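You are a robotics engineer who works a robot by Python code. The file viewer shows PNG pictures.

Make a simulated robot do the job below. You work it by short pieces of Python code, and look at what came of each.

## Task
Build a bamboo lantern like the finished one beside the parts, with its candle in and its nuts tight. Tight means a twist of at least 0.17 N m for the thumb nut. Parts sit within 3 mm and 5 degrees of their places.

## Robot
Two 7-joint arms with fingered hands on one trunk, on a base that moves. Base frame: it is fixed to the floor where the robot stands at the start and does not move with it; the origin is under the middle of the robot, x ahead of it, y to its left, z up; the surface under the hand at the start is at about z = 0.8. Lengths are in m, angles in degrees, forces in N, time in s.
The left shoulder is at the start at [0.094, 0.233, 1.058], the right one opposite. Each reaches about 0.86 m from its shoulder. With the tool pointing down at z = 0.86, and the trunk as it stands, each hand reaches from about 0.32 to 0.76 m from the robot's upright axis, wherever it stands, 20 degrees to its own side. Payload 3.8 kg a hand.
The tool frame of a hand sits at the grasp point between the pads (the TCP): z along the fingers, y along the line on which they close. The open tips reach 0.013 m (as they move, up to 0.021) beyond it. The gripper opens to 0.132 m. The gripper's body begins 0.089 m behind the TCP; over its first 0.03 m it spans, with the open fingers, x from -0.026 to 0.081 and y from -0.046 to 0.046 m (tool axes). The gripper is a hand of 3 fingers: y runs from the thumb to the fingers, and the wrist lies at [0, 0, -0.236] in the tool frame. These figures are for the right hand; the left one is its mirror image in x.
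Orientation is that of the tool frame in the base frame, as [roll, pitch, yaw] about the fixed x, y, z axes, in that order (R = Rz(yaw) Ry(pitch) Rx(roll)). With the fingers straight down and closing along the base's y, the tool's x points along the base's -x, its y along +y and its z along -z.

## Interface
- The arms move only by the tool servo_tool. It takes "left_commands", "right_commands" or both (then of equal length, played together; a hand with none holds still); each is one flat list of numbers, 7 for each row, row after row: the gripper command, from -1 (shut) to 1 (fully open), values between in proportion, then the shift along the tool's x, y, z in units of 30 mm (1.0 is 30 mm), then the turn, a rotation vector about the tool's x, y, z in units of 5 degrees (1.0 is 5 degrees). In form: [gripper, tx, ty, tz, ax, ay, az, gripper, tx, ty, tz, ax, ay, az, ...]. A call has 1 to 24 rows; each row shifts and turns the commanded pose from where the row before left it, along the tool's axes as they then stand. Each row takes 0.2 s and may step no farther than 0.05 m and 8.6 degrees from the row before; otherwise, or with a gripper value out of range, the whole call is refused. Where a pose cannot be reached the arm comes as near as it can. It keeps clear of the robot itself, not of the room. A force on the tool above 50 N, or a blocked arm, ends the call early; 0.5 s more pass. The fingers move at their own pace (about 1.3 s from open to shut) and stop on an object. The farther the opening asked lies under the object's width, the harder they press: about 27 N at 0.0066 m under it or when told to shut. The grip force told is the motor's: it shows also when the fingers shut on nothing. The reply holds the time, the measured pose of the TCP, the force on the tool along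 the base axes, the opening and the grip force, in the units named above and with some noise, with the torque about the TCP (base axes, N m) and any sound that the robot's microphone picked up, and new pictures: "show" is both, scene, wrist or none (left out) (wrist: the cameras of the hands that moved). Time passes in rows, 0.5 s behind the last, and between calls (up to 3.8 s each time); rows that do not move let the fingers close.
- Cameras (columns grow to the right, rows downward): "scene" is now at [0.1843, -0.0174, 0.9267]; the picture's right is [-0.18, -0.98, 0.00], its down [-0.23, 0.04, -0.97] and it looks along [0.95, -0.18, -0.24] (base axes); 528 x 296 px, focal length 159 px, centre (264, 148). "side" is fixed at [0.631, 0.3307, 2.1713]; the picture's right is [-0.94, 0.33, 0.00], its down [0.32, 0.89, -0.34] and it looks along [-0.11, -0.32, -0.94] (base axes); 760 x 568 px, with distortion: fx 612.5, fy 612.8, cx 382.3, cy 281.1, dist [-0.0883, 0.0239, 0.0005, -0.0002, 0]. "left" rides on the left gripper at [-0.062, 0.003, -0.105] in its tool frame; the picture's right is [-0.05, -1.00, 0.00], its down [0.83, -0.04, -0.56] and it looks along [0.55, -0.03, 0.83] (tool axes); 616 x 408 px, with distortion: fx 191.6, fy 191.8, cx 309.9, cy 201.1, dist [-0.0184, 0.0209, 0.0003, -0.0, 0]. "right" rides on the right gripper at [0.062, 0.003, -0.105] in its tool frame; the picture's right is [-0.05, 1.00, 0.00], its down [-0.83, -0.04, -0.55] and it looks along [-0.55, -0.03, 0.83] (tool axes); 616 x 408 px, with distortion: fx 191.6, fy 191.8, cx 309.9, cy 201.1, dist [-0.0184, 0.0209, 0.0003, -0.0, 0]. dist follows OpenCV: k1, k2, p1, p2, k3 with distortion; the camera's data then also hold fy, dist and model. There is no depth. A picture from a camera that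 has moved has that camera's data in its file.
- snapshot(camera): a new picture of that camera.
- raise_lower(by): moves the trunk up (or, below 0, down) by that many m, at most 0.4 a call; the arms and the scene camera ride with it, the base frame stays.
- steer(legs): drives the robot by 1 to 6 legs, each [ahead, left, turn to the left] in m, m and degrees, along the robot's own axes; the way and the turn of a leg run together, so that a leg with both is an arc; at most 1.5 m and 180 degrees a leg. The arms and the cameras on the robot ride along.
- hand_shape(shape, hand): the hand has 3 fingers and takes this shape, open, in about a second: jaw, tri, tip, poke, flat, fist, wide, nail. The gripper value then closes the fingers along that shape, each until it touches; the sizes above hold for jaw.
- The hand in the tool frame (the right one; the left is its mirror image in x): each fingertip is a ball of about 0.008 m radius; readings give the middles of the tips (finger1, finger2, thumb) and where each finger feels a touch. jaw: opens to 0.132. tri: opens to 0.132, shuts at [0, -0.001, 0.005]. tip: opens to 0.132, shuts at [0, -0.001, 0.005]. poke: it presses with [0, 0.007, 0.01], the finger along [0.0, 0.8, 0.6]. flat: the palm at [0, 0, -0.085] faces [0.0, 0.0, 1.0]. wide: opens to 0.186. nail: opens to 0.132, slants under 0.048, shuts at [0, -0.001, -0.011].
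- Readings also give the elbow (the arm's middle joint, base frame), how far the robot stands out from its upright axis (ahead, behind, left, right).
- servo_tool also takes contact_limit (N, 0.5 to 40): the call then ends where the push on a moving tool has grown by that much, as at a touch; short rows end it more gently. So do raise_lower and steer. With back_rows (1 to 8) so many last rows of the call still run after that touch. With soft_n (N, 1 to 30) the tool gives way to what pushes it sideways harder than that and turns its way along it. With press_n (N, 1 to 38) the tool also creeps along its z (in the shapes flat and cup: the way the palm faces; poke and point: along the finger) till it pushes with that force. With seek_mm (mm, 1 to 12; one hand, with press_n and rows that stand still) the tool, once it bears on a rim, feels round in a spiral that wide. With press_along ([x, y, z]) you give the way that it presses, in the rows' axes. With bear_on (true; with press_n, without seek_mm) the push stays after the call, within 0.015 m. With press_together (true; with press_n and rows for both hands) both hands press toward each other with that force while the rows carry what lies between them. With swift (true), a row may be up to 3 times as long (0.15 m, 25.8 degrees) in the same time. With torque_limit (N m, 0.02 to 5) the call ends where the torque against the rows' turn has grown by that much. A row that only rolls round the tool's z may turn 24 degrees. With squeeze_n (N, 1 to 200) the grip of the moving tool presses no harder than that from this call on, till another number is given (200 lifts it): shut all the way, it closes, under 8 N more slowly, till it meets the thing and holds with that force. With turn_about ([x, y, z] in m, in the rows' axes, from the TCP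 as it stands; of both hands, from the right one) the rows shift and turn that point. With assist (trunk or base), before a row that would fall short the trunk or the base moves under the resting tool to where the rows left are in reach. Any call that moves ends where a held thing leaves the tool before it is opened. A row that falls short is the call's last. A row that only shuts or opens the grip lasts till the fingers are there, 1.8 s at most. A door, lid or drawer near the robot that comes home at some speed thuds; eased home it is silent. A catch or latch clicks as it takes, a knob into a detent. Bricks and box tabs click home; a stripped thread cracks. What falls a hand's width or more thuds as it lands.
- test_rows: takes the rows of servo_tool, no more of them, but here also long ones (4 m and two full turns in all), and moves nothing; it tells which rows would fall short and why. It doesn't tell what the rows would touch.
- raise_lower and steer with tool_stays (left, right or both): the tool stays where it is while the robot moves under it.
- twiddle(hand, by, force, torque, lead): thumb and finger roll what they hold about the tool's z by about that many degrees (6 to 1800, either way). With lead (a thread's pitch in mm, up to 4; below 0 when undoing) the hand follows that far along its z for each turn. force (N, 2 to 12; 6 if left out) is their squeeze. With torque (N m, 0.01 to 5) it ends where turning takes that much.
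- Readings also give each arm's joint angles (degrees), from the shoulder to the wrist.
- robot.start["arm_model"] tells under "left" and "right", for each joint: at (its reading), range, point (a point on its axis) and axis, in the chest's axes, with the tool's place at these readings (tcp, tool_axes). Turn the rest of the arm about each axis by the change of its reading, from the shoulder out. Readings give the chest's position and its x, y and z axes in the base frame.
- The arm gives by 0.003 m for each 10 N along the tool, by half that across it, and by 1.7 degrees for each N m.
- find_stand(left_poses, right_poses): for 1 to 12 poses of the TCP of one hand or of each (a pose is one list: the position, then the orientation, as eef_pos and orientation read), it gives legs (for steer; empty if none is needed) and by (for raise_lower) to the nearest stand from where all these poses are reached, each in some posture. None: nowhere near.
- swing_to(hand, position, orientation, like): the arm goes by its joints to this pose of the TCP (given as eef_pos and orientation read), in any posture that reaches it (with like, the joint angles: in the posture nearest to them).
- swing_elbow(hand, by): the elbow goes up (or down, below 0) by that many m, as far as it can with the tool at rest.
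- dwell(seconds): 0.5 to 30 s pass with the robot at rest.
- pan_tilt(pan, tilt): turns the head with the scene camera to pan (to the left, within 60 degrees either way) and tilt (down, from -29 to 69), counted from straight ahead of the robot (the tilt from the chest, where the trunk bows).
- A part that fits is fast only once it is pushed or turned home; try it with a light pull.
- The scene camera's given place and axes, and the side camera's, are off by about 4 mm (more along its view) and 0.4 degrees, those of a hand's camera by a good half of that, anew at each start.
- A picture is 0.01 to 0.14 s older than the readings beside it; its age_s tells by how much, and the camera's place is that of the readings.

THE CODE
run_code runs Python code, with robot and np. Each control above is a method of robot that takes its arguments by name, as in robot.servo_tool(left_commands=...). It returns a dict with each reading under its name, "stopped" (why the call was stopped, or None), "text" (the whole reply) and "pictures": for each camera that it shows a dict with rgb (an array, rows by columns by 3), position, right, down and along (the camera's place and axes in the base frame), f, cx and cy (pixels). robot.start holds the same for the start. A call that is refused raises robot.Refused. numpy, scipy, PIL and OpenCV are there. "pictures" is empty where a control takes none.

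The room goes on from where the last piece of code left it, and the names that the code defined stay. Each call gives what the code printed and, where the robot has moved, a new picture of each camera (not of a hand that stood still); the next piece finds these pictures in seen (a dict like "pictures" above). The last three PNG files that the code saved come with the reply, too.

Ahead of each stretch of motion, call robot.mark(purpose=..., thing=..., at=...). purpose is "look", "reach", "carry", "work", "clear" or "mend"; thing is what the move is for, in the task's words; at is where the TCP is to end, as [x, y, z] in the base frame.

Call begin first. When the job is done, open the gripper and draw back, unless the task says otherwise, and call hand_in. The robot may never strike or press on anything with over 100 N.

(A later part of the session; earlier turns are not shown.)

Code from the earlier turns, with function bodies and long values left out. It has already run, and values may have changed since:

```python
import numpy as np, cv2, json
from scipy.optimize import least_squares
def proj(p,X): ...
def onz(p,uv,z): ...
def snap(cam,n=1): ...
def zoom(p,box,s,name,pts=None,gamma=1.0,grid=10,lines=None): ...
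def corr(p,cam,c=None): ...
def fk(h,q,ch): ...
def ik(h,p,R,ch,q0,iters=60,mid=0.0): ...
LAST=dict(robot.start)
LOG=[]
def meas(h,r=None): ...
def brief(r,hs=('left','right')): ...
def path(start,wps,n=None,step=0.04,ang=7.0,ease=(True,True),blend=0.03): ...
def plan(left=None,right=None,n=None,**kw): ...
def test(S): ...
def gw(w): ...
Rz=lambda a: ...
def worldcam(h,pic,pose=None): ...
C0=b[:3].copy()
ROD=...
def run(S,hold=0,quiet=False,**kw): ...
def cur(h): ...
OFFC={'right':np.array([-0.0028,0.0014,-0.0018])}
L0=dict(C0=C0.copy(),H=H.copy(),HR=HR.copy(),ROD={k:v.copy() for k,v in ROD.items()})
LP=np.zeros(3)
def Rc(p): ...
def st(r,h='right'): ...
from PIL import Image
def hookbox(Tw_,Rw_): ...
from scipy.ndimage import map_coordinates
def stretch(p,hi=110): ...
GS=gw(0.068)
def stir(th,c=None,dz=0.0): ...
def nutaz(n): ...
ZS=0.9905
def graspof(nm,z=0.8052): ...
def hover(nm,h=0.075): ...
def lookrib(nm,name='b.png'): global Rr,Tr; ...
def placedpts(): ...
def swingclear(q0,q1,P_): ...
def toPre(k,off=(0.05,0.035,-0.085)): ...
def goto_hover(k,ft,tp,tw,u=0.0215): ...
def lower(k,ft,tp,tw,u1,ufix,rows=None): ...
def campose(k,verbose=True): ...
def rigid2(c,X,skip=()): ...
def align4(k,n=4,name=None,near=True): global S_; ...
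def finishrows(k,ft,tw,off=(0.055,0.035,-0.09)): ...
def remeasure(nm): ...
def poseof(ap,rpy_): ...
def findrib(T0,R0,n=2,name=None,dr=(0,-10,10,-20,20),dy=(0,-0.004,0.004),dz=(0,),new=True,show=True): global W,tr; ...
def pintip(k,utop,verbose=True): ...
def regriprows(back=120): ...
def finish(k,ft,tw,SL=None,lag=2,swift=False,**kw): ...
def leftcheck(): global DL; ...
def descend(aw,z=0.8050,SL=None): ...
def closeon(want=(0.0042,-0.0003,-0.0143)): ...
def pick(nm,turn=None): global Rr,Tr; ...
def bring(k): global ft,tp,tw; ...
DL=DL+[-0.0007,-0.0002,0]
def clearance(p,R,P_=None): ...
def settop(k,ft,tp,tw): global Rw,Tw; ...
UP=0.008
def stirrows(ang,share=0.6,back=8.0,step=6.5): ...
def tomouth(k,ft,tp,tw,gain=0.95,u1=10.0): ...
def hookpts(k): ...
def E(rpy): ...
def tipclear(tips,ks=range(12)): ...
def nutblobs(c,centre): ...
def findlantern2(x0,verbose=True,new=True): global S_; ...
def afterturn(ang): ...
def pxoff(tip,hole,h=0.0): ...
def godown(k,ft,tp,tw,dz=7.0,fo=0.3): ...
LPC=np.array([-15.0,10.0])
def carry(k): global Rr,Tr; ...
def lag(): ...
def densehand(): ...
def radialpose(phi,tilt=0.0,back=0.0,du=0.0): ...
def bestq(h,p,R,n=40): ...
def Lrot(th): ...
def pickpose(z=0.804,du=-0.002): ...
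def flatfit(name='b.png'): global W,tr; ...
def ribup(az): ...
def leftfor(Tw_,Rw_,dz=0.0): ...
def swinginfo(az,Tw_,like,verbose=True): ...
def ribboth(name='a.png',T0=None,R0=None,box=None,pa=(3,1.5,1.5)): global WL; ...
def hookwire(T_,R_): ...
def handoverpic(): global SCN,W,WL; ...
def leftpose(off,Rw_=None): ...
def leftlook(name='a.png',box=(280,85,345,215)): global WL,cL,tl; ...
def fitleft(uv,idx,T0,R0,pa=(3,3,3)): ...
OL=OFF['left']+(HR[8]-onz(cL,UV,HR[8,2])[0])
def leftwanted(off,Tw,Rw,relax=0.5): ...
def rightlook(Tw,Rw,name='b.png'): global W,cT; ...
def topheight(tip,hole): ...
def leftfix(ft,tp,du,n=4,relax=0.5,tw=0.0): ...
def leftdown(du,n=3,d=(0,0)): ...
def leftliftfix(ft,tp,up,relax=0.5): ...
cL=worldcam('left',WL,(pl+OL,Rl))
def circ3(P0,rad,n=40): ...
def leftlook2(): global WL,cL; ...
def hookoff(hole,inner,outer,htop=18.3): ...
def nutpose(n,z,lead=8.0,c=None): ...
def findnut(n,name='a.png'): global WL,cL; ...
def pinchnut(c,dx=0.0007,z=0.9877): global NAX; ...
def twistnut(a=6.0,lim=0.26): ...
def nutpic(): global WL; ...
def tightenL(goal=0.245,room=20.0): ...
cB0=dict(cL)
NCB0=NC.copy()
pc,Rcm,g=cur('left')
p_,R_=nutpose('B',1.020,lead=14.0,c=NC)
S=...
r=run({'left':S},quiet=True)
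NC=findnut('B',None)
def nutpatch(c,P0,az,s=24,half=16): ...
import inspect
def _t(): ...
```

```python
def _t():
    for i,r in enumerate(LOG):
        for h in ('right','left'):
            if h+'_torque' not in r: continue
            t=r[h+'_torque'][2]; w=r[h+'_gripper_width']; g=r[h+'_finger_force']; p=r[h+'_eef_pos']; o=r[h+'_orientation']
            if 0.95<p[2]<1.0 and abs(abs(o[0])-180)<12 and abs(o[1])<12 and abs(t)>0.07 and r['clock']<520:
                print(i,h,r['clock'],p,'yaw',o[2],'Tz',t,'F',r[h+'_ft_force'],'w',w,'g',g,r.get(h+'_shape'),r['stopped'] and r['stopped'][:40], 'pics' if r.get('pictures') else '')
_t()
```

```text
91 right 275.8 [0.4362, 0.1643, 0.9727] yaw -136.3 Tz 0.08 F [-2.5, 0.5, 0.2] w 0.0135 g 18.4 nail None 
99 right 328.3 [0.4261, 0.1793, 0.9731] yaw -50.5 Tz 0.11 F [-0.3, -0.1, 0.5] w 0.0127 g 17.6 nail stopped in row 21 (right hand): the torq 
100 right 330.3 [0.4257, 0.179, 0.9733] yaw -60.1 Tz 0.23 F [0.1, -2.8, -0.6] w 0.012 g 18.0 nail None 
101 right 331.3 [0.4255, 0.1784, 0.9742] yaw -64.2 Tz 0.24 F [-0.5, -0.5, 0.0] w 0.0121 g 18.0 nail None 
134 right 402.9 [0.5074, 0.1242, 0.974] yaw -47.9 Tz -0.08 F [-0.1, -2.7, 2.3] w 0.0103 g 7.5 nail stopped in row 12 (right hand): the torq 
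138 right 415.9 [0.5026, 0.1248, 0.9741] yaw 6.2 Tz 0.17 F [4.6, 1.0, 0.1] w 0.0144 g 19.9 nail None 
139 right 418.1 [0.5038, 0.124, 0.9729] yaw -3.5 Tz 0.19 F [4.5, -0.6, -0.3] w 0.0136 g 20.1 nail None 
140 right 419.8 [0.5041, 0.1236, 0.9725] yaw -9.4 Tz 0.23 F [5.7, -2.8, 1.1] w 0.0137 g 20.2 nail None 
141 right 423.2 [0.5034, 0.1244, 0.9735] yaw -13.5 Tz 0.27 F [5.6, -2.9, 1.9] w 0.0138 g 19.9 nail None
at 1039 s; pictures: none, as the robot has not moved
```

```python
def _t():
    for i,r in enumerate(LOG[:175]):
        if i<84: continue
        h='right'
        if h+'_torque' not in r: continue
        t=r[h+'_torque'][2]; w=r[h+'_gripper_width']; g=r[h+'_finger_force']; p=r[h+'_eef_pos']; o=r[h+'_orientation']
        print(i,r['clock'],p,'o',o,'Tz',t,'F',r[h+'_ft_force'],'w',w,'g',g,r['stopped'] and r['stopped'][:60])
    print(L0['ROD'],L0['C0'])
_t()
```

```text
-0.4, -64.2] Tz 0.24 F [-0.5, -0.5, 0.0] w 0.0121 g 18.0 None
102 332.6 [0.4257, 0.1784, 0.9745] o [179.9, -0.3, -64.7] Tz -0.01 F [-0.7, 0.8, 0.0] w 0.0277 g 0.1 None
103 336.8 [0.7716, -0.0725, 0.8453] o [-179.9, 0.0, -74.8] Tz -0.02 F [-0.3, -0.3, -0.3] w 0.0346 g 0.1 None
104 338.8 [0.7691, -0.0739, 0.8105] o [-179.9, 0.0, -74.8] Tz 0.03 F [-0.5, 0.0, 0.4] w 0.0346 g 0.1 None
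105 339.9 [0.7702, -0.0736, 0.806] o [-179.9, 0.0, -74.8] Tz 0.01 F [-0.5, -0.5, -0.2] w 0.0346 g 0.1 None
106 341.8 [0.7689, -0.0722, 0.8044] o [180.0, 0.0, -74.8] Tz 0.01 F [-0.5, -0.3, 3.7] w 0.0152 g 7.7 None
107 343.0 [0.7693, -0.0737, 0.8349] o [-179.9, 0.0, -74.8] Tz -0.01 F [0.5, -0.3, -0.3] w 0.0149 g 8.5 None
108 348.2 [0.5085, 0.1281, 0.9964] o [179.9, 0.3, 154.9] Tz 0.01 F [-0.1, 0.4, -0.1] w 0.0142 g 7.9 None
109 349.2 [0.5065, 0.1252, 0.9851] o [179.8, 0.3, 154.9] Tz 0.05 F [0.4, 0.3, -0.2] w 0.0142 g 8.1 None
110 349.8 [0.507, 0.1273, 0.9853] o [179.8, 0.3, 154.8] Tz 0.03 F [-0.8, -1.1, 2.9] w 0.0144 g 7.8 None
111 350.9 [0.5076, 0.1276, 0.976] o [179.8, 0.2, 154.8] Tz 0.01 F [2.2, 1.7, 0.5] w 0.0143 g 7.8 None
112 351.4 [0.5082, 0.1272, 0.9749] o [179.8, 0.2, 154.8] Tz -0.01 F [3.2, 0.7, 0.4] w 0.0137 g 7.3 None
113 352.2 [0.5083, 0.1274, 0.9745] o [179.7, 0.1, 154.8] Tz 0.02 F [3.1, 0.8, 3.5] w 0.0141 g 7.9 None
114 355.8 [0.5061, 0.1298, 0.9723] o [179.8, 0.3, -145.0] Tz 0.04 F [3.2, -0.3, 1.9] w 0.0152 g 8.6 None
115 357.1 [0.5056, 0.1295, 0.9729] o [179.9, 0.2, -144.7] Tz 0.01 F [0.3, 0.7, 0.4] w 0.0248 g 0.1 None
116 360.3 [0.5052, 0.1277, 0.9747] o [179.9, -0.1, 155.2] Tz 0.01 F [-0.6, 1.1, 0.3] w 0.0249 g 0.1 None
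117 361.5 [0.505, 0.1276, 0.9745] o [179.9, 0.1, 154.8] Tz -0.02 F [-0.4, -0.2, -0.7] w 0.0165 g 7.7 None
118 364.9 [0.5047, 0.126, 0.9736] o [-180.0, 0.1, -125.1] Tz 0.02 F [-0.4, -2.3, 2.8] w 0.0163 g 7.8 None
119 366.0 [0.5053, 0.1273, 0.9718] o [180.0, 0.1, -124.9] Tz 0.03 F [-0.2, 0.4, -0.5] w 0.024 g 0.0 None
120 369.0 [0.5051, 0.1278, 0.9731] o [-179.9, 0.1, 155.4] Tz 0.0 F [-0.1, 0.7, 0.0] w 0.0244 g 0.1 None
121 370.0 [0.5052, 0.1281, 0.9732] o [180.0, 0.2, 155.2] Tz 0.0 F [0.9, 1.6, 0.0] w 0.0165 g 4.9 None
122 373.5 [0.5052, 0.1261, 0.9731] o [179.8, 0.0, -125.2] Tz 0.04 F [-1.5, -3.6, 1.2] w 0.0151 g 8.1 None
123 374.9 [0.5064, 0.1278, 0.9728] o [179.9, 0.0, -125.1] Tz 0.05 F [-0.4, -0.5, -0.6] w 0.0237 g 0.1 None
124 378.1 [0.5065, 0.1281, 0.9727] o [179.9, 0.1, 155.3] Tz 0.01 F [0.5, 0.4, 0.6] w 0.0238 g 0.0 None
125 379.1 [0.5065, 0.1281, 0.9724] o [179.9, 0.2, 155.3] Tz 0.04 F [0.8, 0.6, -0.5] w 0.0171 g 5.6 None
126 382.8 [0.5078, 0.1278, 0.9707] o [180.0, 0.1, -125.3] Tz 0.03 F [3.8, 1.9, -0.2] w 0.0163 g 7.7 None
127 384.7 [0.506, 0.128, 0.9724] o [179.9, 0.1, -125.8] Tz 0.02 F [-0.5, -0.1, -0.2] w 0.0243 g 0.1 None
128 387.8 [0.5053, 0.1272, 0.9739] o [-180.0, -0.1, 155.1] Tz 0.01 F [-0.2, 0.3, -0.1] w 0.0247 g 0.2 None
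129 388.9 [0.5055, 0.1274, 0.974] o [-179.9, 0.0, 154.8] Tz 0.0 F [0.0, 0.6, -0.9] w 0.0163 g 5.5 None
130 392.4 [0.5056, 0.1272, 0.9712] o [-179.9, -0.1, -124.8] Tz 0.07 F [-0.8, -1.5, 0.0] w 0.0137 g 8.3 None
131 394.3 [0.5061, 0.1284, 0.9729] o [-179.9, 0.0, -124.9] Tz 0.03 F [-0.4, -0.3, 0.0] w 0.0248 g 0.1 None
132 397.6 [0.5062, 0.1282, 0.9731] o [179.6, 0.1, 155.1] Tz 0.01 F [1.6, 0.4, -0.8] w 0.0249 g 0.0 None
133 398.5 [0.5059, 0.1284, 0.9726] o [179.7, 0.0, 155.0] Tz -0.02 F [0.1, 1.0, 0.3] w 0.0162 g 5.3 None
134 402.9 [0.5074, 0.1242, 0.974] o [179.8, 0.1, -47.9] Tz -0.08 F [-0.1, -2.7, 2.3] w 0.0103 g 7.5 stopped in row 12 (right hand): the torque grew by the amoun
135 407.8 [0.5066, 0.1255, 0.973] o [180.0, 0.0, -47.4] Tz 0.01 F [-0.9, -0.7, -0.4] w 0.0247 g 0.1 None
136 409.3 [0.5025, 0.1254, 0.9742] o [180.0, -0.3, 22.7] Tz -0.01 F [-0.3, -0.5, -0.1] w 0.0243 g 0.1 None
137 410.7 [0.5025, 0.1252, 0.9739] o [180.0, -0.3, 22.4] Tz 0.05 F [-0.5, -0.5, -0.2] w 0.0152 g 13.7 None
138 415.9 [0.5026, 0.1248, 0.9741] o [179.8, 0.1, 6.2] Tz 0.17 F [4.6, 1.0, 0.1] w 0.0144 g 19.9 None
139 418.1 [0.5038, 0.124, 0.9729] o [179.4, -0.1, -3.5] Tz 0.19 F [4.5, -0.6, -0.3] w 0.0136 g 20.1 None
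140 419.8 [0.5041, 0.1236, 0.9725] o [179.8, -0.1, -9.4] Tz 0.23 F [5.7, -2.8, 1.1] w 0.0137 g 20.2 None
141 423.2 [0.5034, 0.1244, 0.9735] o [179.4, -0.1, -13.5] Tz 0.27 F [5.6, -2.9, 1.9] w 0.0138 g 19.9 None
142 428.3 [0.5028, 0.1219, 0.9745] o [179.3, -0.3, -13.3] Tz 0.02 F [0.4, 1.2, -0.2] w 0.0292 g 0.0 None
143 432.5 [0.7586, -0.0404, 0.8443] o [-179.8, 0.3, -75.0] Tz -0.01 F [0.9, -1.0, -0.1] w 0.0349 g 0.1 None
144 437.0 [0.7589, -0.0366, 0.8088] o [-179.9, 0.3, -75.1] Tz -0.01 F [0.3, -0.3, -0.4] w 0.0317 g 0.1 None
145 438.4 [0.7597, -0.0371, 0.8055] o [-179.9, 0.3, -75.1] Tz 0.0 F [-0.6, -1.3, 2.7] w 0.0319 g 0.1 None
146 439.5 [0.7599, -0.0369, 0.8051] o [-179.8, 0.3, -75.0] Tz 0.01 F [1.0, 0.2, 3.1] w 0.0178 g 7.9 None
147 441.9 [0.7595, -0.036, 0.8355] o [-179.9, 0.3, -75.0] Tz 0.04 F [-0.5, 0.8, -0.6] w 0.0156 g 7.9 None
148 449.3 [0.4123, 0.087, 0.9974] o [179.7, -0.1, 159.8] Tz 0.04 F [0.2, -0.6, -0.7] w 0.0155 g 7.9 None
149 452.5 [0.4094, 0.0891, 0.9859] o [179.7, -0.1, 159.8] Tz -0.02 F [-1.0, 1.2, -0.8] w 0.0155 g 8.2 None
150 454.1 [0.4105, 0.0894, 0.9849] o [179.6, -0.1, 159.8] Tz -0.03 F [-0.5, -0.6, 2.5] w 0.0156 g 7.6 None
151 455.2 [0.4105, 0.0902, 0.9836] o [179.7, -0.2, 159.8] Tz 0.03 F [0.1, 0.4, -1.0] w 0.0137 g 7.8 stopped in row 3 (right hand): the force on the tool changed
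152 460.1 [0.4118, 0.0881, 0.9841] o [-179.0, -6.6, 160.1] Tz 0.01 F [-0.2, 0.2, -0.3] w 0.0128 g 7.9 None
153 463.8 [0.4119, 0.0879, 0.984] o [-179.0, -6.6, 160.1] Tz -0.02 F [0.6, 0.2, -0.9] w 0.0126 g 8.1 None
154 467.6 [0.4116, 0.0866, 0.984] o [-179.0, -6.6, 160.1] Tz 0.01 F [-0.8, 0.0, 0.1] w 0.0129 g 8.0 None
155 469.4 [0.4122, 0.0874, 0.9824] o [-179.0, -6.6, 160.1] Tz -0.03 F [0.1, 1.8, 1.3] w 0.0133 g 7.9 None
156 475.3 [0.4116, 0.0889, 0.9798] o [-178.9, -6.7, 160.1] Tz 0.0 F [-0.3, -0.3, 0.0] w 0.0133 g 7.8 None
157 479.5 [0.4126, 0.0862, 0.974] o [-178.9, -6.6, 160.1] Tz -0.01 F [2.1, 1.3, -0.1] w 0.0131 g 8.0 None
158 484.2 [0.4122, 0.0859, 0.974] o [-178.9, -6.6, 160.1] Tz -0.02 F [-0.2, -0.3, 0.5] w 0.0252 g 0.1 None
159 485.5 [0.4085, 0.0895, 0.9747] o [-179.9, -0.1, 169.7] Tz -0.01 F [0.3, -0.3, 0.3] w 0.0252 g 0.0 None
160 487.5 [0.4087, 0.09, 0.975] o [-179.8, 0.1, 169.7] Tz 0.07 F [-2.1, -2.4, 0.3] w 0.0161 g 7.6 None
161 488.4 [0.4094, 0.0901, 0.9738] o [179.9, 0.1, 169.9] Tz 0.0 F [-1.8, -0.3, 3.3] w 0.0164 g 8.4 None
162 492.0 [0.4092, 0.0891, 0.9729] o [-180.0, 0.3, -110.2] Tz 0.02 F [0.1, -2.4, 0.3] w 0.0161 g 8.1 None
163 496.8 [0.4113, 0.0906, 0.9725] o [180.0, 0.1, -109.9] Tz -0.03 F [-0.2, 0.5, -0.7] w 0.0237 g 0.1 None
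164 500.1 [0.4097, 0.0899, 0.9752] o [-179.9, 0.1, 169.9] Tz 0.0 F [-0.3, 0.3, 0.5] w 0.0241 g 0.1 None
165 501.4 [0.4094, 0.0896, 0.975] o [179.8, 0.1, 169.8] Tz -0.01 F [0.7, -0.3, 1.0] w 0.0149 g 5.6 None
166 505.0 [0.4088, 0.091, 0.974] o [179.9, -0.1, -110.1] Tz 0.04 F [-0.1, 0.2, 3.0] w 0.0148 g 7.9 None
167 506.6 [0.4103, 0.0901, 0.9729] o [179.9, -0.1, -110.1] Tz -0.03 F [-0.4, 0.2, -0.8] w 0.0241 g 0.0 None
168 510.0 [0.4088, 0.089, 0.9742] o [180.0, 0.1, 170.0] Tz 0.02 F [0.9, 0.9, -0.3] w 0.0245 g 0.1 None
169 511.0 [0.4086, 0.0891, 0.9742] o [180.0, 0.2, 170.0] Tz -0.01 F [-0.7, 0.8, 0.0] w 0.0168 g 5.3 None
170 514.5 [0.4076, 0.0894, 0.9738] o [179.9, 0.3, -110.3] Tz 0.04 F [-0.9, -0.1, 2.5] w 0.0157 g 8.2 None
171 516.5 [0.4083, 0.0898, 0.9722] o [180.0, 0.2, -110.2] Tz 0.0 F [0.2, 1.0, 0.0] w 0.0242 g 0.1 None
172 519.8 [0.4093, 0.0877, 0.9735] o [-180.0, 0.0, 170.0] Tz 0.0 F [0.3, -0.6, 0.4] w 0.0242 g 0.0 None
173 520.8 [0.4082, 0.0888, 0.9735] o [179.9, 0.1, 169.9] Tz 0.01 F [0.5, -1.5, 0.1] w 0.018 g 4.3 None
174 524.4 [0.4087, 0.0901, 0.9736] o [179.9, -0.1, -110.1] Tz 0.04 F [2.3, 1.7, 2.0] w 0.0156 g 8.4 None
{'A': array([0.5211, 0.1152, 0.9893]), 'B': array([0.4361, 0.1619, 0.9893]), 'C': array([0.4381, 0.0649, 0.9893])} [0.4651 0.114  0.8235]
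at 1039 s; pictures: none, as the robot has not moved
```

```python
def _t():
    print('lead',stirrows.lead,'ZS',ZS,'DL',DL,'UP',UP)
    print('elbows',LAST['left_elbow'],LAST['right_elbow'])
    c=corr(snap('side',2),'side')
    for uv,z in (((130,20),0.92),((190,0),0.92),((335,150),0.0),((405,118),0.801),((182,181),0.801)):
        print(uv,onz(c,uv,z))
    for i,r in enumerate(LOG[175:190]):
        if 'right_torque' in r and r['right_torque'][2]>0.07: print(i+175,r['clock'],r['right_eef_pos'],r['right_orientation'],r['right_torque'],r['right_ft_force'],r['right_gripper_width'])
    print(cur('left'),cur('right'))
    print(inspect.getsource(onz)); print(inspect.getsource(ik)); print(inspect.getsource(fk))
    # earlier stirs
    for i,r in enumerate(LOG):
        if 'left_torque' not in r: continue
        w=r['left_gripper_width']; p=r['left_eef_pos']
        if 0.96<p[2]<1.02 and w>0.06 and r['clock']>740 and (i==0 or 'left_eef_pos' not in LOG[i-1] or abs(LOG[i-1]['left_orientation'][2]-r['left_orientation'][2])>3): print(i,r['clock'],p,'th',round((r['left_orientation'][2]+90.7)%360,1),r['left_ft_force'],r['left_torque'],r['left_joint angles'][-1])
_t()
```

```text
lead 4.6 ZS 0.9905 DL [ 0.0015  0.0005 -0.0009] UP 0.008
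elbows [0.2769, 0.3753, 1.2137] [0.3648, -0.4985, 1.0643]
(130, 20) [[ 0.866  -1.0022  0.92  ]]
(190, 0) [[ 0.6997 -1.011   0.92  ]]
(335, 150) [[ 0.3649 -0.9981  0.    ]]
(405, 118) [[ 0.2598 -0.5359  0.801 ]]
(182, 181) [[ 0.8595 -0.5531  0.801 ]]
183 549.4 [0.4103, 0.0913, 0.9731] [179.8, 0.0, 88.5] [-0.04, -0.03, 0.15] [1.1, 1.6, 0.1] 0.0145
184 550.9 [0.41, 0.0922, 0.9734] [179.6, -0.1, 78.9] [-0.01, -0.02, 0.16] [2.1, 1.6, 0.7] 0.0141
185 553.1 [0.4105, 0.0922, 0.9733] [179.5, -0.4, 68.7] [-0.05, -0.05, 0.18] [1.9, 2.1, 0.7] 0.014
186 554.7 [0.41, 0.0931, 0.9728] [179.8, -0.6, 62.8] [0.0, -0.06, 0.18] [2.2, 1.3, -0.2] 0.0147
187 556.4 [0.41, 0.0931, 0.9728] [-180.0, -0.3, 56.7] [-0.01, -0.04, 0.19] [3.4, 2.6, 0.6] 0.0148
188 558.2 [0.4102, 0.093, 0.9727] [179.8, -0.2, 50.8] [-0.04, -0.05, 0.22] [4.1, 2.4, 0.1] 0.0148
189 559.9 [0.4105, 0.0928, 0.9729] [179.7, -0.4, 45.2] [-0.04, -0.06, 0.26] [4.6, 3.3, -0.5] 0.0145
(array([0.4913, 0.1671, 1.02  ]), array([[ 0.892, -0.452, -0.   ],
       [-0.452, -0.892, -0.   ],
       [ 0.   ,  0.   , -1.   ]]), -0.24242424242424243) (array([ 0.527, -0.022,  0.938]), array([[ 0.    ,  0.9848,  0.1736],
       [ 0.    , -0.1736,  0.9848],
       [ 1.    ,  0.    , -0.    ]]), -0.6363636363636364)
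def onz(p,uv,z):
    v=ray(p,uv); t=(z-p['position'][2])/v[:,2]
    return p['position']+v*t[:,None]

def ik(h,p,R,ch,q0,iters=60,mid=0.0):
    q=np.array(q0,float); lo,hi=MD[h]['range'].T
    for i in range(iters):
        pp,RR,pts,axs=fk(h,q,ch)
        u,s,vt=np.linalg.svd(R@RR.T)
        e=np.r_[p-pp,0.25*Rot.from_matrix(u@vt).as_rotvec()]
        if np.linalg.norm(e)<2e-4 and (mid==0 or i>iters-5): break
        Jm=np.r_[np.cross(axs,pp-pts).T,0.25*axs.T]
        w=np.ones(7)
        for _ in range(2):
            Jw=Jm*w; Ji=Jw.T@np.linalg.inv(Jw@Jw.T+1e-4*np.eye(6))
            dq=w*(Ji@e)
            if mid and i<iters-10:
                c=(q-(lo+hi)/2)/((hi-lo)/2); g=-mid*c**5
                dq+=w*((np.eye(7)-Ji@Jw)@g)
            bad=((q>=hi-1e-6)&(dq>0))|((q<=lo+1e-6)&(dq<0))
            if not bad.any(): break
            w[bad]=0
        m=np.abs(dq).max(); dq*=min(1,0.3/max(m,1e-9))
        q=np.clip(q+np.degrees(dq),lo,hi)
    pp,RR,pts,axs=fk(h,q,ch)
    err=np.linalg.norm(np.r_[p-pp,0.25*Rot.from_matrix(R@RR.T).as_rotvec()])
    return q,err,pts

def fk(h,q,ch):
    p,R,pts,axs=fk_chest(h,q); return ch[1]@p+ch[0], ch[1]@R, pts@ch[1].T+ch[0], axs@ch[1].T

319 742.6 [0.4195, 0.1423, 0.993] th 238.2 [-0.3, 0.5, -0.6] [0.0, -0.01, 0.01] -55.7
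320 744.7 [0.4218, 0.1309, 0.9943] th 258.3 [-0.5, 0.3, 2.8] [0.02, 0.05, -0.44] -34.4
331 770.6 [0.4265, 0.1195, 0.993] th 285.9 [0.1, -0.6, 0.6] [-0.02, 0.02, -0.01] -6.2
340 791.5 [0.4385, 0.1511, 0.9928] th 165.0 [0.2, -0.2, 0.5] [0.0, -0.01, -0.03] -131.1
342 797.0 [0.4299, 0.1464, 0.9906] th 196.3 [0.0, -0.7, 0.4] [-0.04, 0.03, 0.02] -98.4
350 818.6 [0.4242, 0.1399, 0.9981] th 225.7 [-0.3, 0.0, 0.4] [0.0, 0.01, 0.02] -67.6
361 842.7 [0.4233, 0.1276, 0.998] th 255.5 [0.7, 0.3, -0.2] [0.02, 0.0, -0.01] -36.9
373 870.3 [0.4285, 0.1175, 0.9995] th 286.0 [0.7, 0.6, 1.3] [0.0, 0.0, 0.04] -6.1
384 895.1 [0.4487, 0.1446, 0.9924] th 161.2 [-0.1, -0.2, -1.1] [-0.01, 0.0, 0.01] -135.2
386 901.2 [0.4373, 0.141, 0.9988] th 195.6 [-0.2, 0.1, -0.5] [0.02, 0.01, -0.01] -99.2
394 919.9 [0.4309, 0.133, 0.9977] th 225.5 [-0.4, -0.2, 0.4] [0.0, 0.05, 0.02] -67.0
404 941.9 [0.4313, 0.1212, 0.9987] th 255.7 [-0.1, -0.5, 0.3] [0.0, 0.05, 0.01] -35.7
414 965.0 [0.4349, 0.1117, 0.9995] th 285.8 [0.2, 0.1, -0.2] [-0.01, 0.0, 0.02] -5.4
at 1039 s; pictures: none, as the robot has not moved
```

```python
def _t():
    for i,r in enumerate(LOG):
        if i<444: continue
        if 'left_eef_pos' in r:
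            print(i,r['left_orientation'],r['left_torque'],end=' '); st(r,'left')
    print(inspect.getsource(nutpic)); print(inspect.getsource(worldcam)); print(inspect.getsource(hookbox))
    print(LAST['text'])
_t()
```

```text
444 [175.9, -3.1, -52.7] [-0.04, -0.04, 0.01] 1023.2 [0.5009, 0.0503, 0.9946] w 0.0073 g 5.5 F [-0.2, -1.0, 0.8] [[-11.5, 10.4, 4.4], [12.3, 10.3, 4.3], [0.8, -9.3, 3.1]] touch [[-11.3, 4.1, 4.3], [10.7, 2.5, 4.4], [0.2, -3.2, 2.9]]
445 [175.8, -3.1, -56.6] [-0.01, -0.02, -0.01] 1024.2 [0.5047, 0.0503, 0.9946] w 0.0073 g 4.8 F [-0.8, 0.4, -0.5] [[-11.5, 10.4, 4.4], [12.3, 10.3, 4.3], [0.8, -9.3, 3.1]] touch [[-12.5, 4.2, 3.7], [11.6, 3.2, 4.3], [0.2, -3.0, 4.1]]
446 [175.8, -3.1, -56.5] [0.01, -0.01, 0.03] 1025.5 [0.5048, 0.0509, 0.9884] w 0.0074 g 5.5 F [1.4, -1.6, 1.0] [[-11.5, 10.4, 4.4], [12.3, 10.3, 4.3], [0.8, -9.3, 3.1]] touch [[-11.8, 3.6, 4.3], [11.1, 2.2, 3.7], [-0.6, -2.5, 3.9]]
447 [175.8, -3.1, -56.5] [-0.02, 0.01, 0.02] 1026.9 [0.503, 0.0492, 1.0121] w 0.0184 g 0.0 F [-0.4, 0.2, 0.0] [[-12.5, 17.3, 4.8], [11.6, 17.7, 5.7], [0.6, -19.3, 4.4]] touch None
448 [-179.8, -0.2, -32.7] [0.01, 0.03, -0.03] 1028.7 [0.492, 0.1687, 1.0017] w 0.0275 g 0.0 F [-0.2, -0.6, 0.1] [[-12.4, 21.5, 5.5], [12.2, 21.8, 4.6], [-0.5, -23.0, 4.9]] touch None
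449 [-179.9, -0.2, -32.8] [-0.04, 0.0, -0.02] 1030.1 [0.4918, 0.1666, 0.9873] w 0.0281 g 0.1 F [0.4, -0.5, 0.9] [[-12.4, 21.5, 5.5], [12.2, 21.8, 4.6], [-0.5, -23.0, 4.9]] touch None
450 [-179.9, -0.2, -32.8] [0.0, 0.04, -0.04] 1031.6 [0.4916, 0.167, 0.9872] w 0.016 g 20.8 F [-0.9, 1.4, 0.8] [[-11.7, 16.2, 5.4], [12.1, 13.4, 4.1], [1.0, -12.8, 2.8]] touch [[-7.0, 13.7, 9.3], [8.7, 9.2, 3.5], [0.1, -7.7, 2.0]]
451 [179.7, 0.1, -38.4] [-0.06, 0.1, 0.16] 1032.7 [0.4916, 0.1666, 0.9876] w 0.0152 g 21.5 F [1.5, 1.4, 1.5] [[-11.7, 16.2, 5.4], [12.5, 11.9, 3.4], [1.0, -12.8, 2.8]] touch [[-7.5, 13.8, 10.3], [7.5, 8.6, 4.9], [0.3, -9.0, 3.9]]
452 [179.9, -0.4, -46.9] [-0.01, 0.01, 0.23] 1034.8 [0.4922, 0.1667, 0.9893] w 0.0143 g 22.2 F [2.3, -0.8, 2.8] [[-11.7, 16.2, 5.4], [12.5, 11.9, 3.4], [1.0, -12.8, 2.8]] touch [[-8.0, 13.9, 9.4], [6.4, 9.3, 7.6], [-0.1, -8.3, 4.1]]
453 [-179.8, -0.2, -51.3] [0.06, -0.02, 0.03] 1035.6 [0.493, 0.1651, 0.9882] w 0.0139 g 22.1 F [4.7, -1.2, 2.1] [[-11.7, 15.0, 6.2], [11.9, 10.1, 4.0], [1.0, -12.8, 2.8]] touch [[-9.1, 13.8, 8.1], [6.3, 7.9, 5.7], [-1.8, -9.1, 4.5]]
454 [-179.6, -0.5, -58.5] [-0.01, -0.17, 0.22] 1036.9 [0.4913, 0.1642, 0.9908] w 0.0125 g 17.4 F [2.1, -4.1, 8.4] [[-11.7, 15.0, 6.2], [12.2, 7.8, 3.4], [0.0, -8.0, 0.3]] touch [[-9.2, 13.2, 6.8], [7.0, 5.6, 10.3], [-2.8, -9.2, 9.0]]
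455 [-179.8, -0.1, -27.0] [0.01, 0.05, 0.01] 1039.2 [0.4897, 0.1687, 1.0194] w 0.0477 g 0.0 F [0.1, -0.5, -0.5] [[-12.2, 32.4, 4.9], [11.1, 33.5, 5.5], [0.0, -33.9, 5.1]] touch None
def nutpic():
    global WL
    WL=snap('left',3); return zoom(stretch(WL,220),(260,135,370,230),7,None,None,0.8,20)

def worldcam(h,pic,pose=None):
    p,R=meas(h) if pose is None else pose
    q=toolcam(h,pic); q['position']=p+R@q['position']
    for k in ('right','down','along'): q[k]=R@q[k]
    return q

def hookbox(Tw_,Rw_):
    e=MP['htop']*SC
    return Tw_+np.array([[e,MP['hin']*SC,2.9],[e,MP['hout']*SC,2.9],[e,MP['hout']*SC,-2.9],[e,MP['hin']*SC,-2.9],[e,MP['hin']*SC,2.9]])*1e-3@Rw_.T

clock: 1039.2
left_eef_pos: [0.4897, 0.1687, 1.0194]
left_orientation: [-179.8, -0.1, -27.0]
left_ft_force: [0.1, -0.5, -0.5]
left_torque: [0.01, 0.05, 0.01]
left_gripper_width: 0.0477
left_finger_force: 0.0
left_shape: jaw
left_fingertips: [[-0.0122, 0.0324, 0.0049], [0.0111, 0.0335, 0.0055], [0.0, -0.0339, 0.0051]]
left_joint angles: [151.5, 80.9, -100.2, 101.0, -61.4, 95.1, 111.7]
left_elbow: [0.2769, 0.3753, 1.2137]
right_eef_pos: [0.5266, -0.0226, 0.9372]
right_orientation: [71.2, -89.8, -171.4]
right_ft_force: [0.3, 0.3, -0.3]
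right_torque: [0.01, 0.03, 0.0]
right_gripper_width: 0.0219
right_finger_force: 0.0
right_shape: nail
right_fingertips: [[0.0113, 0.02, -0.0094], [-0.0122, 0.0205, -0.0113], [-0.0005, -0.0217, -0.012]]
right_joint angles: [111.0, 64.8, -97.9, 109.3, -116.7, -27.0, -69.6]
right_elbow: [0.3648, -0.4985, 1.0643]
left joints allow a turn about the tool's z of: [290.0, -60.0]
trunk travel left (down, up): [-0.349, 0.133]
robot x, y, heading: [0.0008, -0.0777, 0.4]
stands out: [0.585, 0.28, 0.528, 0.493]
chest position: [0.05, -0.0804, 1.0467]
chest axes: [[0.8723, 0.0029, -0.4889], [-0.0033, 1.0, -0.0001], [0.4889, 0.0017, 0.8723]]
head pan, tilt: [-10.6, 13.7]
at 1039 s; pictures: none, as the robot has not moved
```

```python
def _t():
    global NA0
    p,R=nutpose('A',1.0020)
    pl,Rl,g=cur('left')
    pr,Rr,gr=cur('right')
    S=plan(left=[(np.r_[p[:2],1.018],Rz(6)@R,gw(0.034)),(p,R,gw(0.030))],right=[(pr+[-0.012,-0.06,0.012],None,gw(0.03)),(np.array([0.495,-0.135,0.975]),None,1.0)],ang=8.0,blend=0.012)
    print(len(S['left'])); 
    print([round(float(s[0][2]),3) for s in S['left']])
    r=test(S)
    if 'fall short' in r['text'] and 'No row' not in r['text'] and 'no row' not in r['text']: return
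    robot.mark(purpose='reach',thing='thumb nut',at=[float(x) for x in p])
    run(S)
    NA0=findnut('A')
_t()
```

```text
18
[1.02, 1.02, 1.02, 1.02, 1.019, 1.019, 1.019, 1.019, 1.019, 1.019, 1.019, 1.019, 1.018, 1.018, 1.018, 1.013, 1.006, 1.002]
  test: every row is in reach
left fingertips at the last pose, as now bent (base frame): [[0.47, 0.104, 0.997], [0.448, 0.094, 0.996], [0.49, 0.04, 0.997]]
right fingertips at the last pose, as now bent (base frame): [[0.513, -0.149, 0.987], [0.513, -0.15, 0.963], [0.472, -0.144, 0.975]]
t 1043.2 stopped: None
  left [0.473, 0.0713, 1.002] [-180.0, 0.0, -152.8] F [0.5, -0.3, 0.1] T [0.03, 0.03, 0.01] w 0.0294 g 0.1 q [139.4, 69.6, -84.0, 105.2, -64.1, 94.7, 3.2]
  right [0.494, -0.1354, 0.9751] [71.3, -89.8, -171.5] F [0.3, 0.2, -0.7] T [0.0, 0.0, 0.01] w 0.1318 g 0.0 q [116.9, 84.9, -107.3, 118.1, -132.0, -36.2, -54.5]
  | left joints allow a turn about the tool's z of: [180.0, -180.0]
  | right joints allow a turn about the tool's z of: [240.0, -140.0]
  nut A read frame [0.47   0.0681 0.9817] off model [-4.2 -2.8  0. ] score 0.33 in tool [ 4.1 -1.5 20.3]
at 1043 s; pictures: scene, right, left, side, a.png
```

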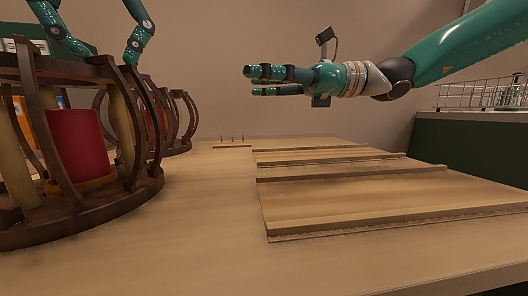

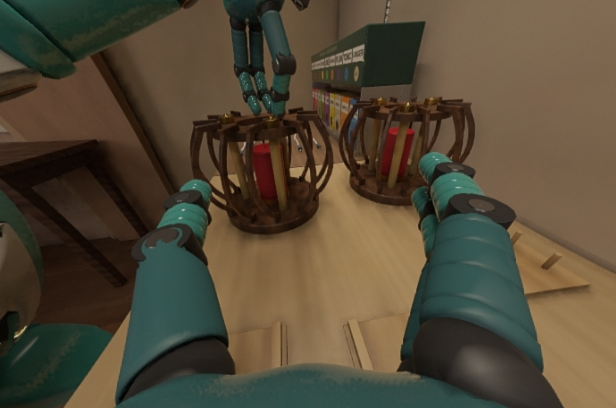

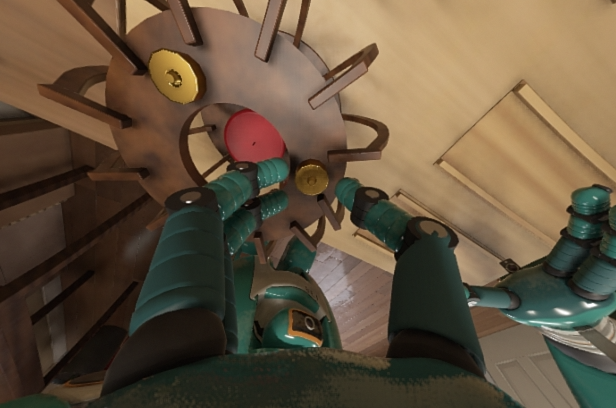

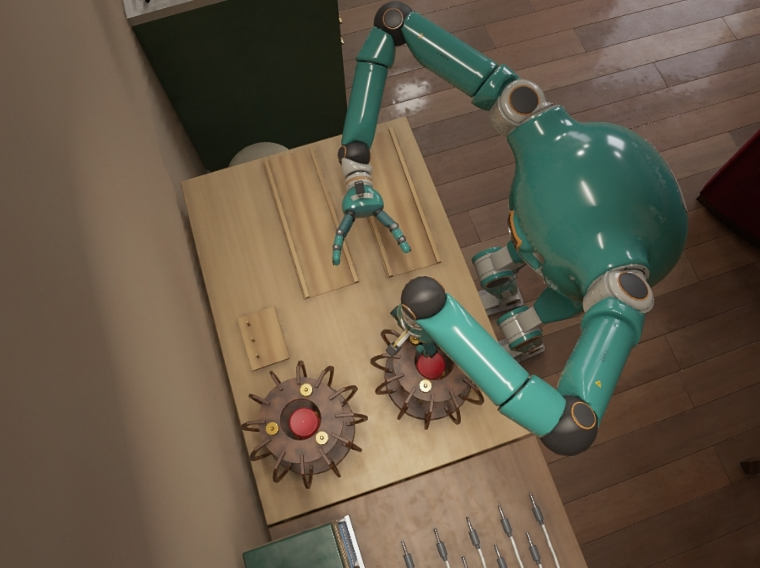

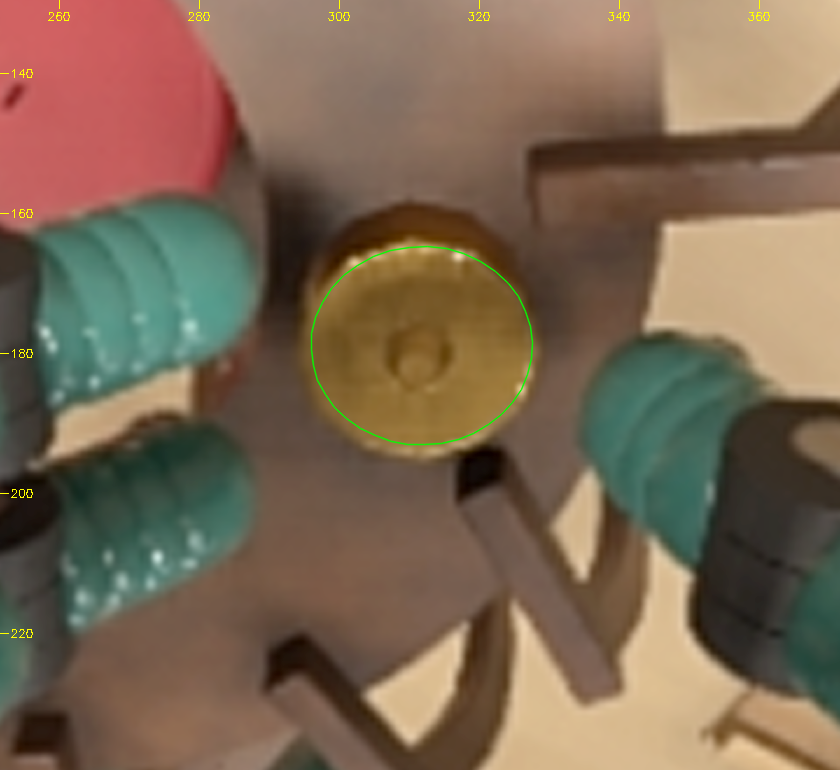

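```python
def fitnut(c,c0,z,name=None,R0=0.0122):
    im=c['rgb'].astype(float); f=cv2.GaussianBlur(np.clip(im[...,1]-0.72*im[...,0]+0.25*(im[...,1]-im[...,2]),0,None)*(im[...,0]>im[...,1]*0.95),(0,0),0.5)
    t=np.linspace(0,2*np.pi,72,endpoint=False); e=np.c_[np.cos(t),np.sin(t),0*t]; cc=np.r_[c0[:2],z]; rr=np.arange(9.0,15.0,0.05)*1e-3; R=R0
    for it in range(3):
        pts=[]
        for d in e:
            v=map_coordinates(f,proj(c,cc+rr[:,None]*d).T[::-1],order=1); g=np.gradient(cv2.GaussianBlur(v[None],(0,0),4)[0]); pts.append(cc+rr[np.argmin(g)]*d)
        pts=np.array(pts); x=least_squares(lambda x:(np.linalg.norm(pts[:,:2]-x[:2],axis=1)-x[2])*1e3,np.r_[cc[:2],R],loss='cauchy',f_scale=0.3).x; cc=np.r_[x[:2],z]; R=x[2]
    if name:
        u=proj(c,cc)[0]; zoom(stretch(c,220),(u[0]-40,u[1]-36,u[0]+40,u[1]+40),10,name,None,0.8,20,[proj(c,circ3(cc,R)),proj(c,circ3(cc-[0,0,0.010],R))[::3]])
    return cc,R
def _t():
    pl,Rl=meas('left')
    c=worldcam('left',snap('left',6),(pl,Rl))
    cc,R=fitnut(c,NA0,0.9825,'a.png'); print(cc,R,'tool',Rl.T@(cc-pl)*1e3)
    print(findlantern2(LP))
    r=snap('right',6); zoom(stretch(r,200),(190,85,460,200),5,'b.png',None,0.8,20)
    s=snap('scene',6); zoom(stretch(s,200),(0,10,200,120),7,'c.png',None,0.8,20)
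_t()
```

```text
[0.4697 0.0682 0.9825] 0.012408109255961674 tool [ 4.3438 -1.2032 19.5   ]
lantern [-15.39   9.31 288.64] nuts [1] [[-0.0, -0.0]] holes 0 []
[-15.3881   9.3068 288.638 ]
at 1043 s; pictures: a.png, b.png, c.png
```

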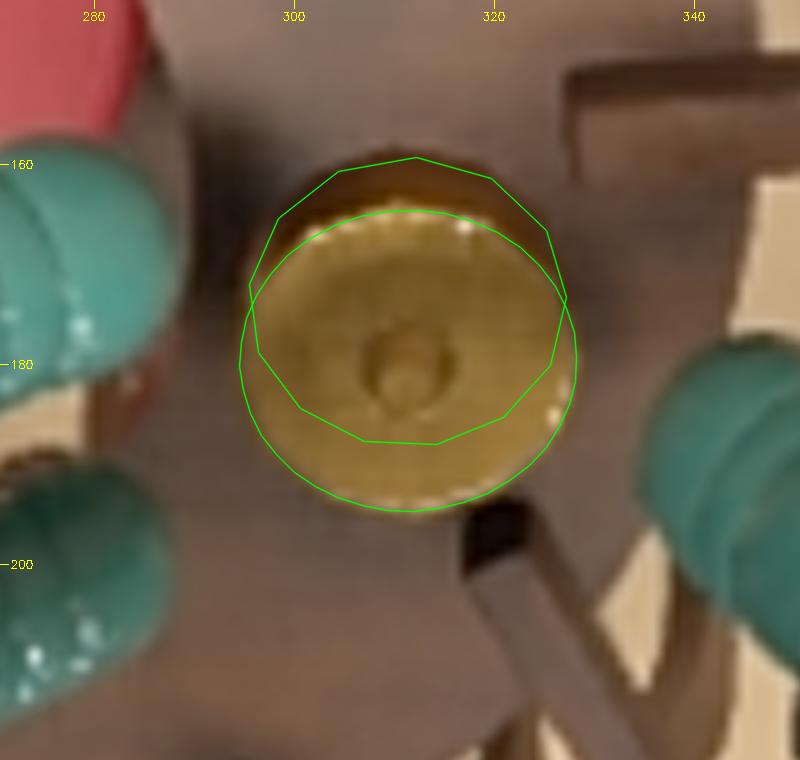

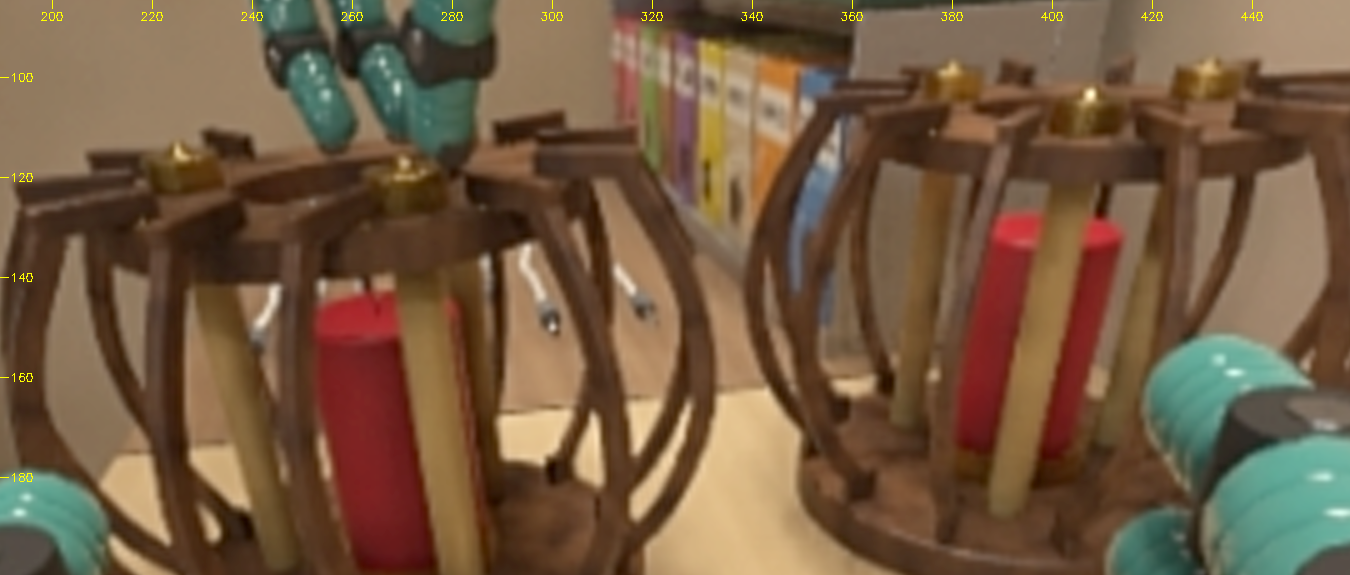

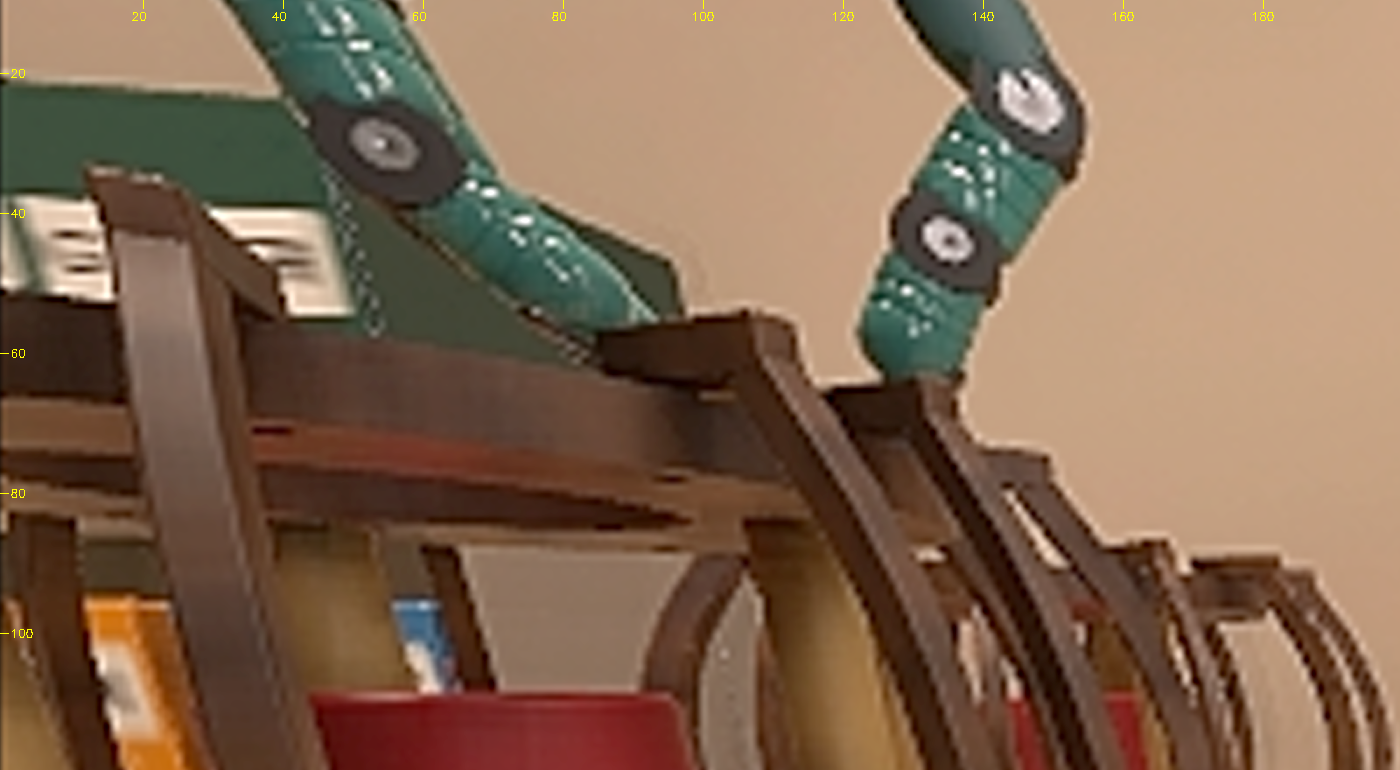

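```python
def _t():
    global cA0,PA0
    pl,Rl=meas('left'); cA0=worldcam('left',snap('left',6),(pl,Rl)); PA0,R=fitnut(cA0,NA0,0.9825)
    robot.mark(purpose='reach',thing='thumb nut',at=[float(PA0[0]),float(PA0[1]),0.9873])
    r=pinchnut(PA0,dx=0.0,z=0.9873)
    if r['stopped']: return
    print(r['left_orientation'])
    if abs(r['left_ft_force'][2])>3 or r['left_gripper_width']<0.013: return
    robot.mark(purpose='work',thing='thumb nut',at=[float(x) for x in cur('left')[0]])
    a=nutpic(); r=twistnut(7.5,0.24); b=nutpic(); Image.fromarray(np.hstack([a,b])).save('a.png')
_t()
```

```text
1044.5 [0.4689, 0.0669, 0.9878] w 0.0294 g 0.1 F [0.0, 1.5, 4.1] [[-11.9, 23.1, 6.3], [11.7, 23.1, 4.2], [0.1, -24.1, 4.1]] touch None
1046.1 [0.4686, 0.067, 0.9875] w 0.0195 g 21.7 F [-1.2, -2.7, 1.6] [[-12.1, 17.3, 3.9], [12.0, 9.4, 2.3], [-0.3, -13.1, 0.7]] touch [[-10.4, 12.6, 4.6], [6.7, 6.6, 2.3], [-0.5, -9.0, 3.2]]
  T [0.01, -0.03, 0.04]
[180.0, 0.1, -152.5]
1047.4 [0.4688, 0.0662, 0.9902] w 0.0136 g 22.0 F [-3.8, -0.7, 4.5] [[-11.7, 18.0, 5.7], [11.2, 6.5, 2.4], [0.4, -7.8, -0.4]] touch [[-11.2, 14.4, 6.3], [6.4, 3.2, 8.3], [-2.5, -8.3, 7.9]]
  turned 7.5 T [-0.19, 0.0, 0.18] None []
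at 1047 s; pictures: scene, left, side, a.png
```

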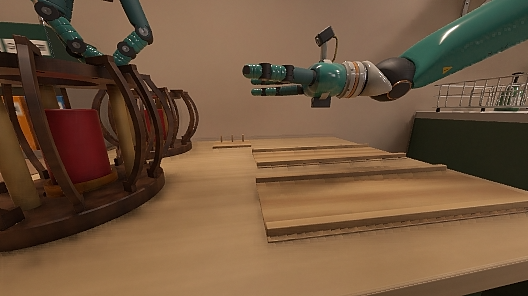

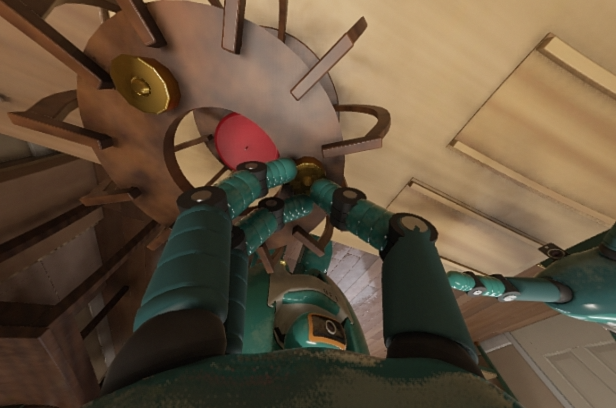

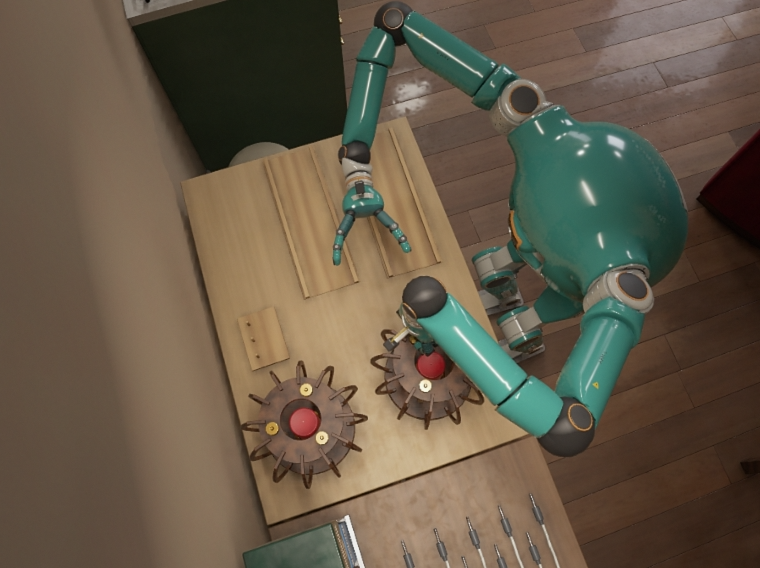

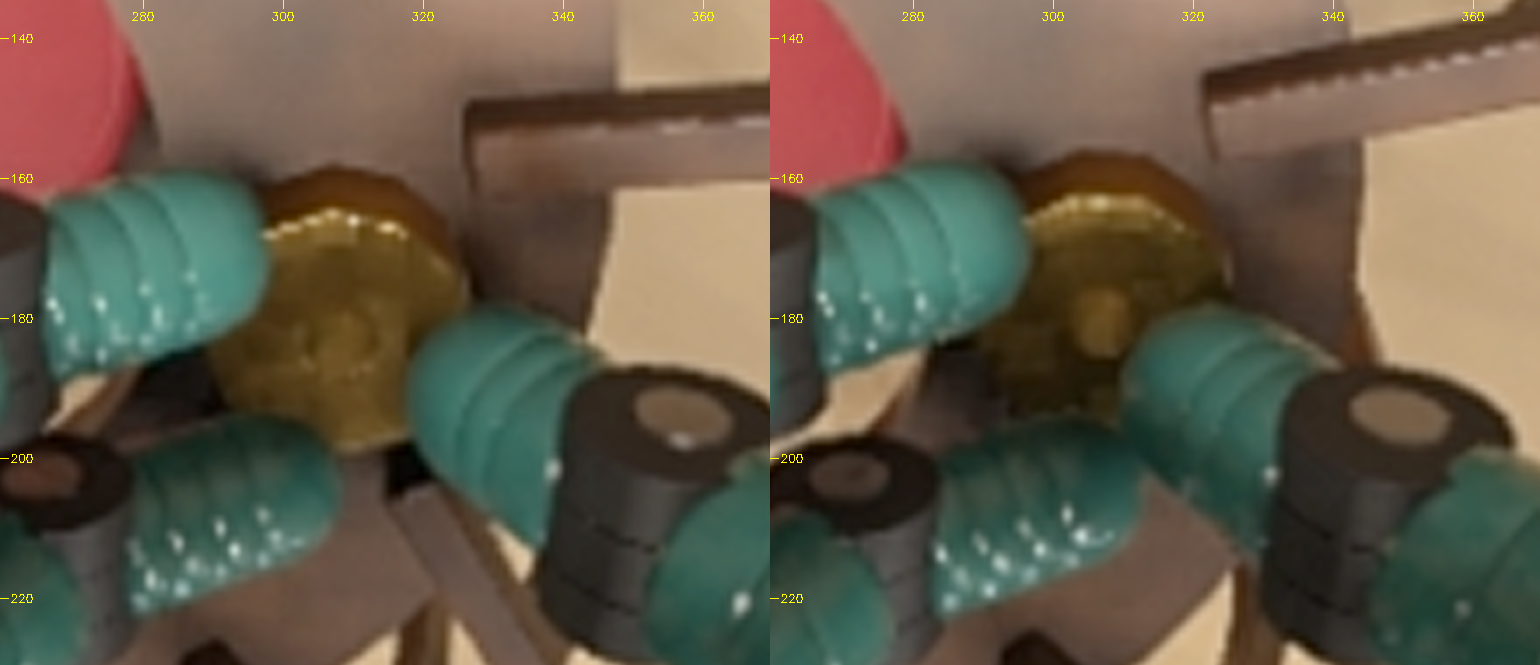

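```python
def _t():
    pl,Rl=meas('left'); c1=worldcam('left',snap('left',8),(pl,Rl))
    r=robot.snapshot(camera='left'); print({k:r[k] for k in r if k.startswith('left_') and k!='left_joint angles'})
    P0,R0=fitnut(cA0,PA0,0.9838); print(P0,R0)
    az=289
    a=nutpatch(cA0,P0,az,s=18,half=20); b=nutpatch(c1,P0,az,s=18,half=20)
    a2=nutpatch(cA0,P0-[0,0,0.010],az,s=18,half=20); b2=nutpatch(c1,P0-[0,0,0.010],az,s=18,half=20)
    Image.fromarray(np.vstack([np.hstack([a,b]),np.hstack([a2,b2])])).save('a.png')
_t()
```

```text
{}
[0.4703 0.0686 0.9838] 0.012258785444347772
at 1047 s; pictures: a.png
```

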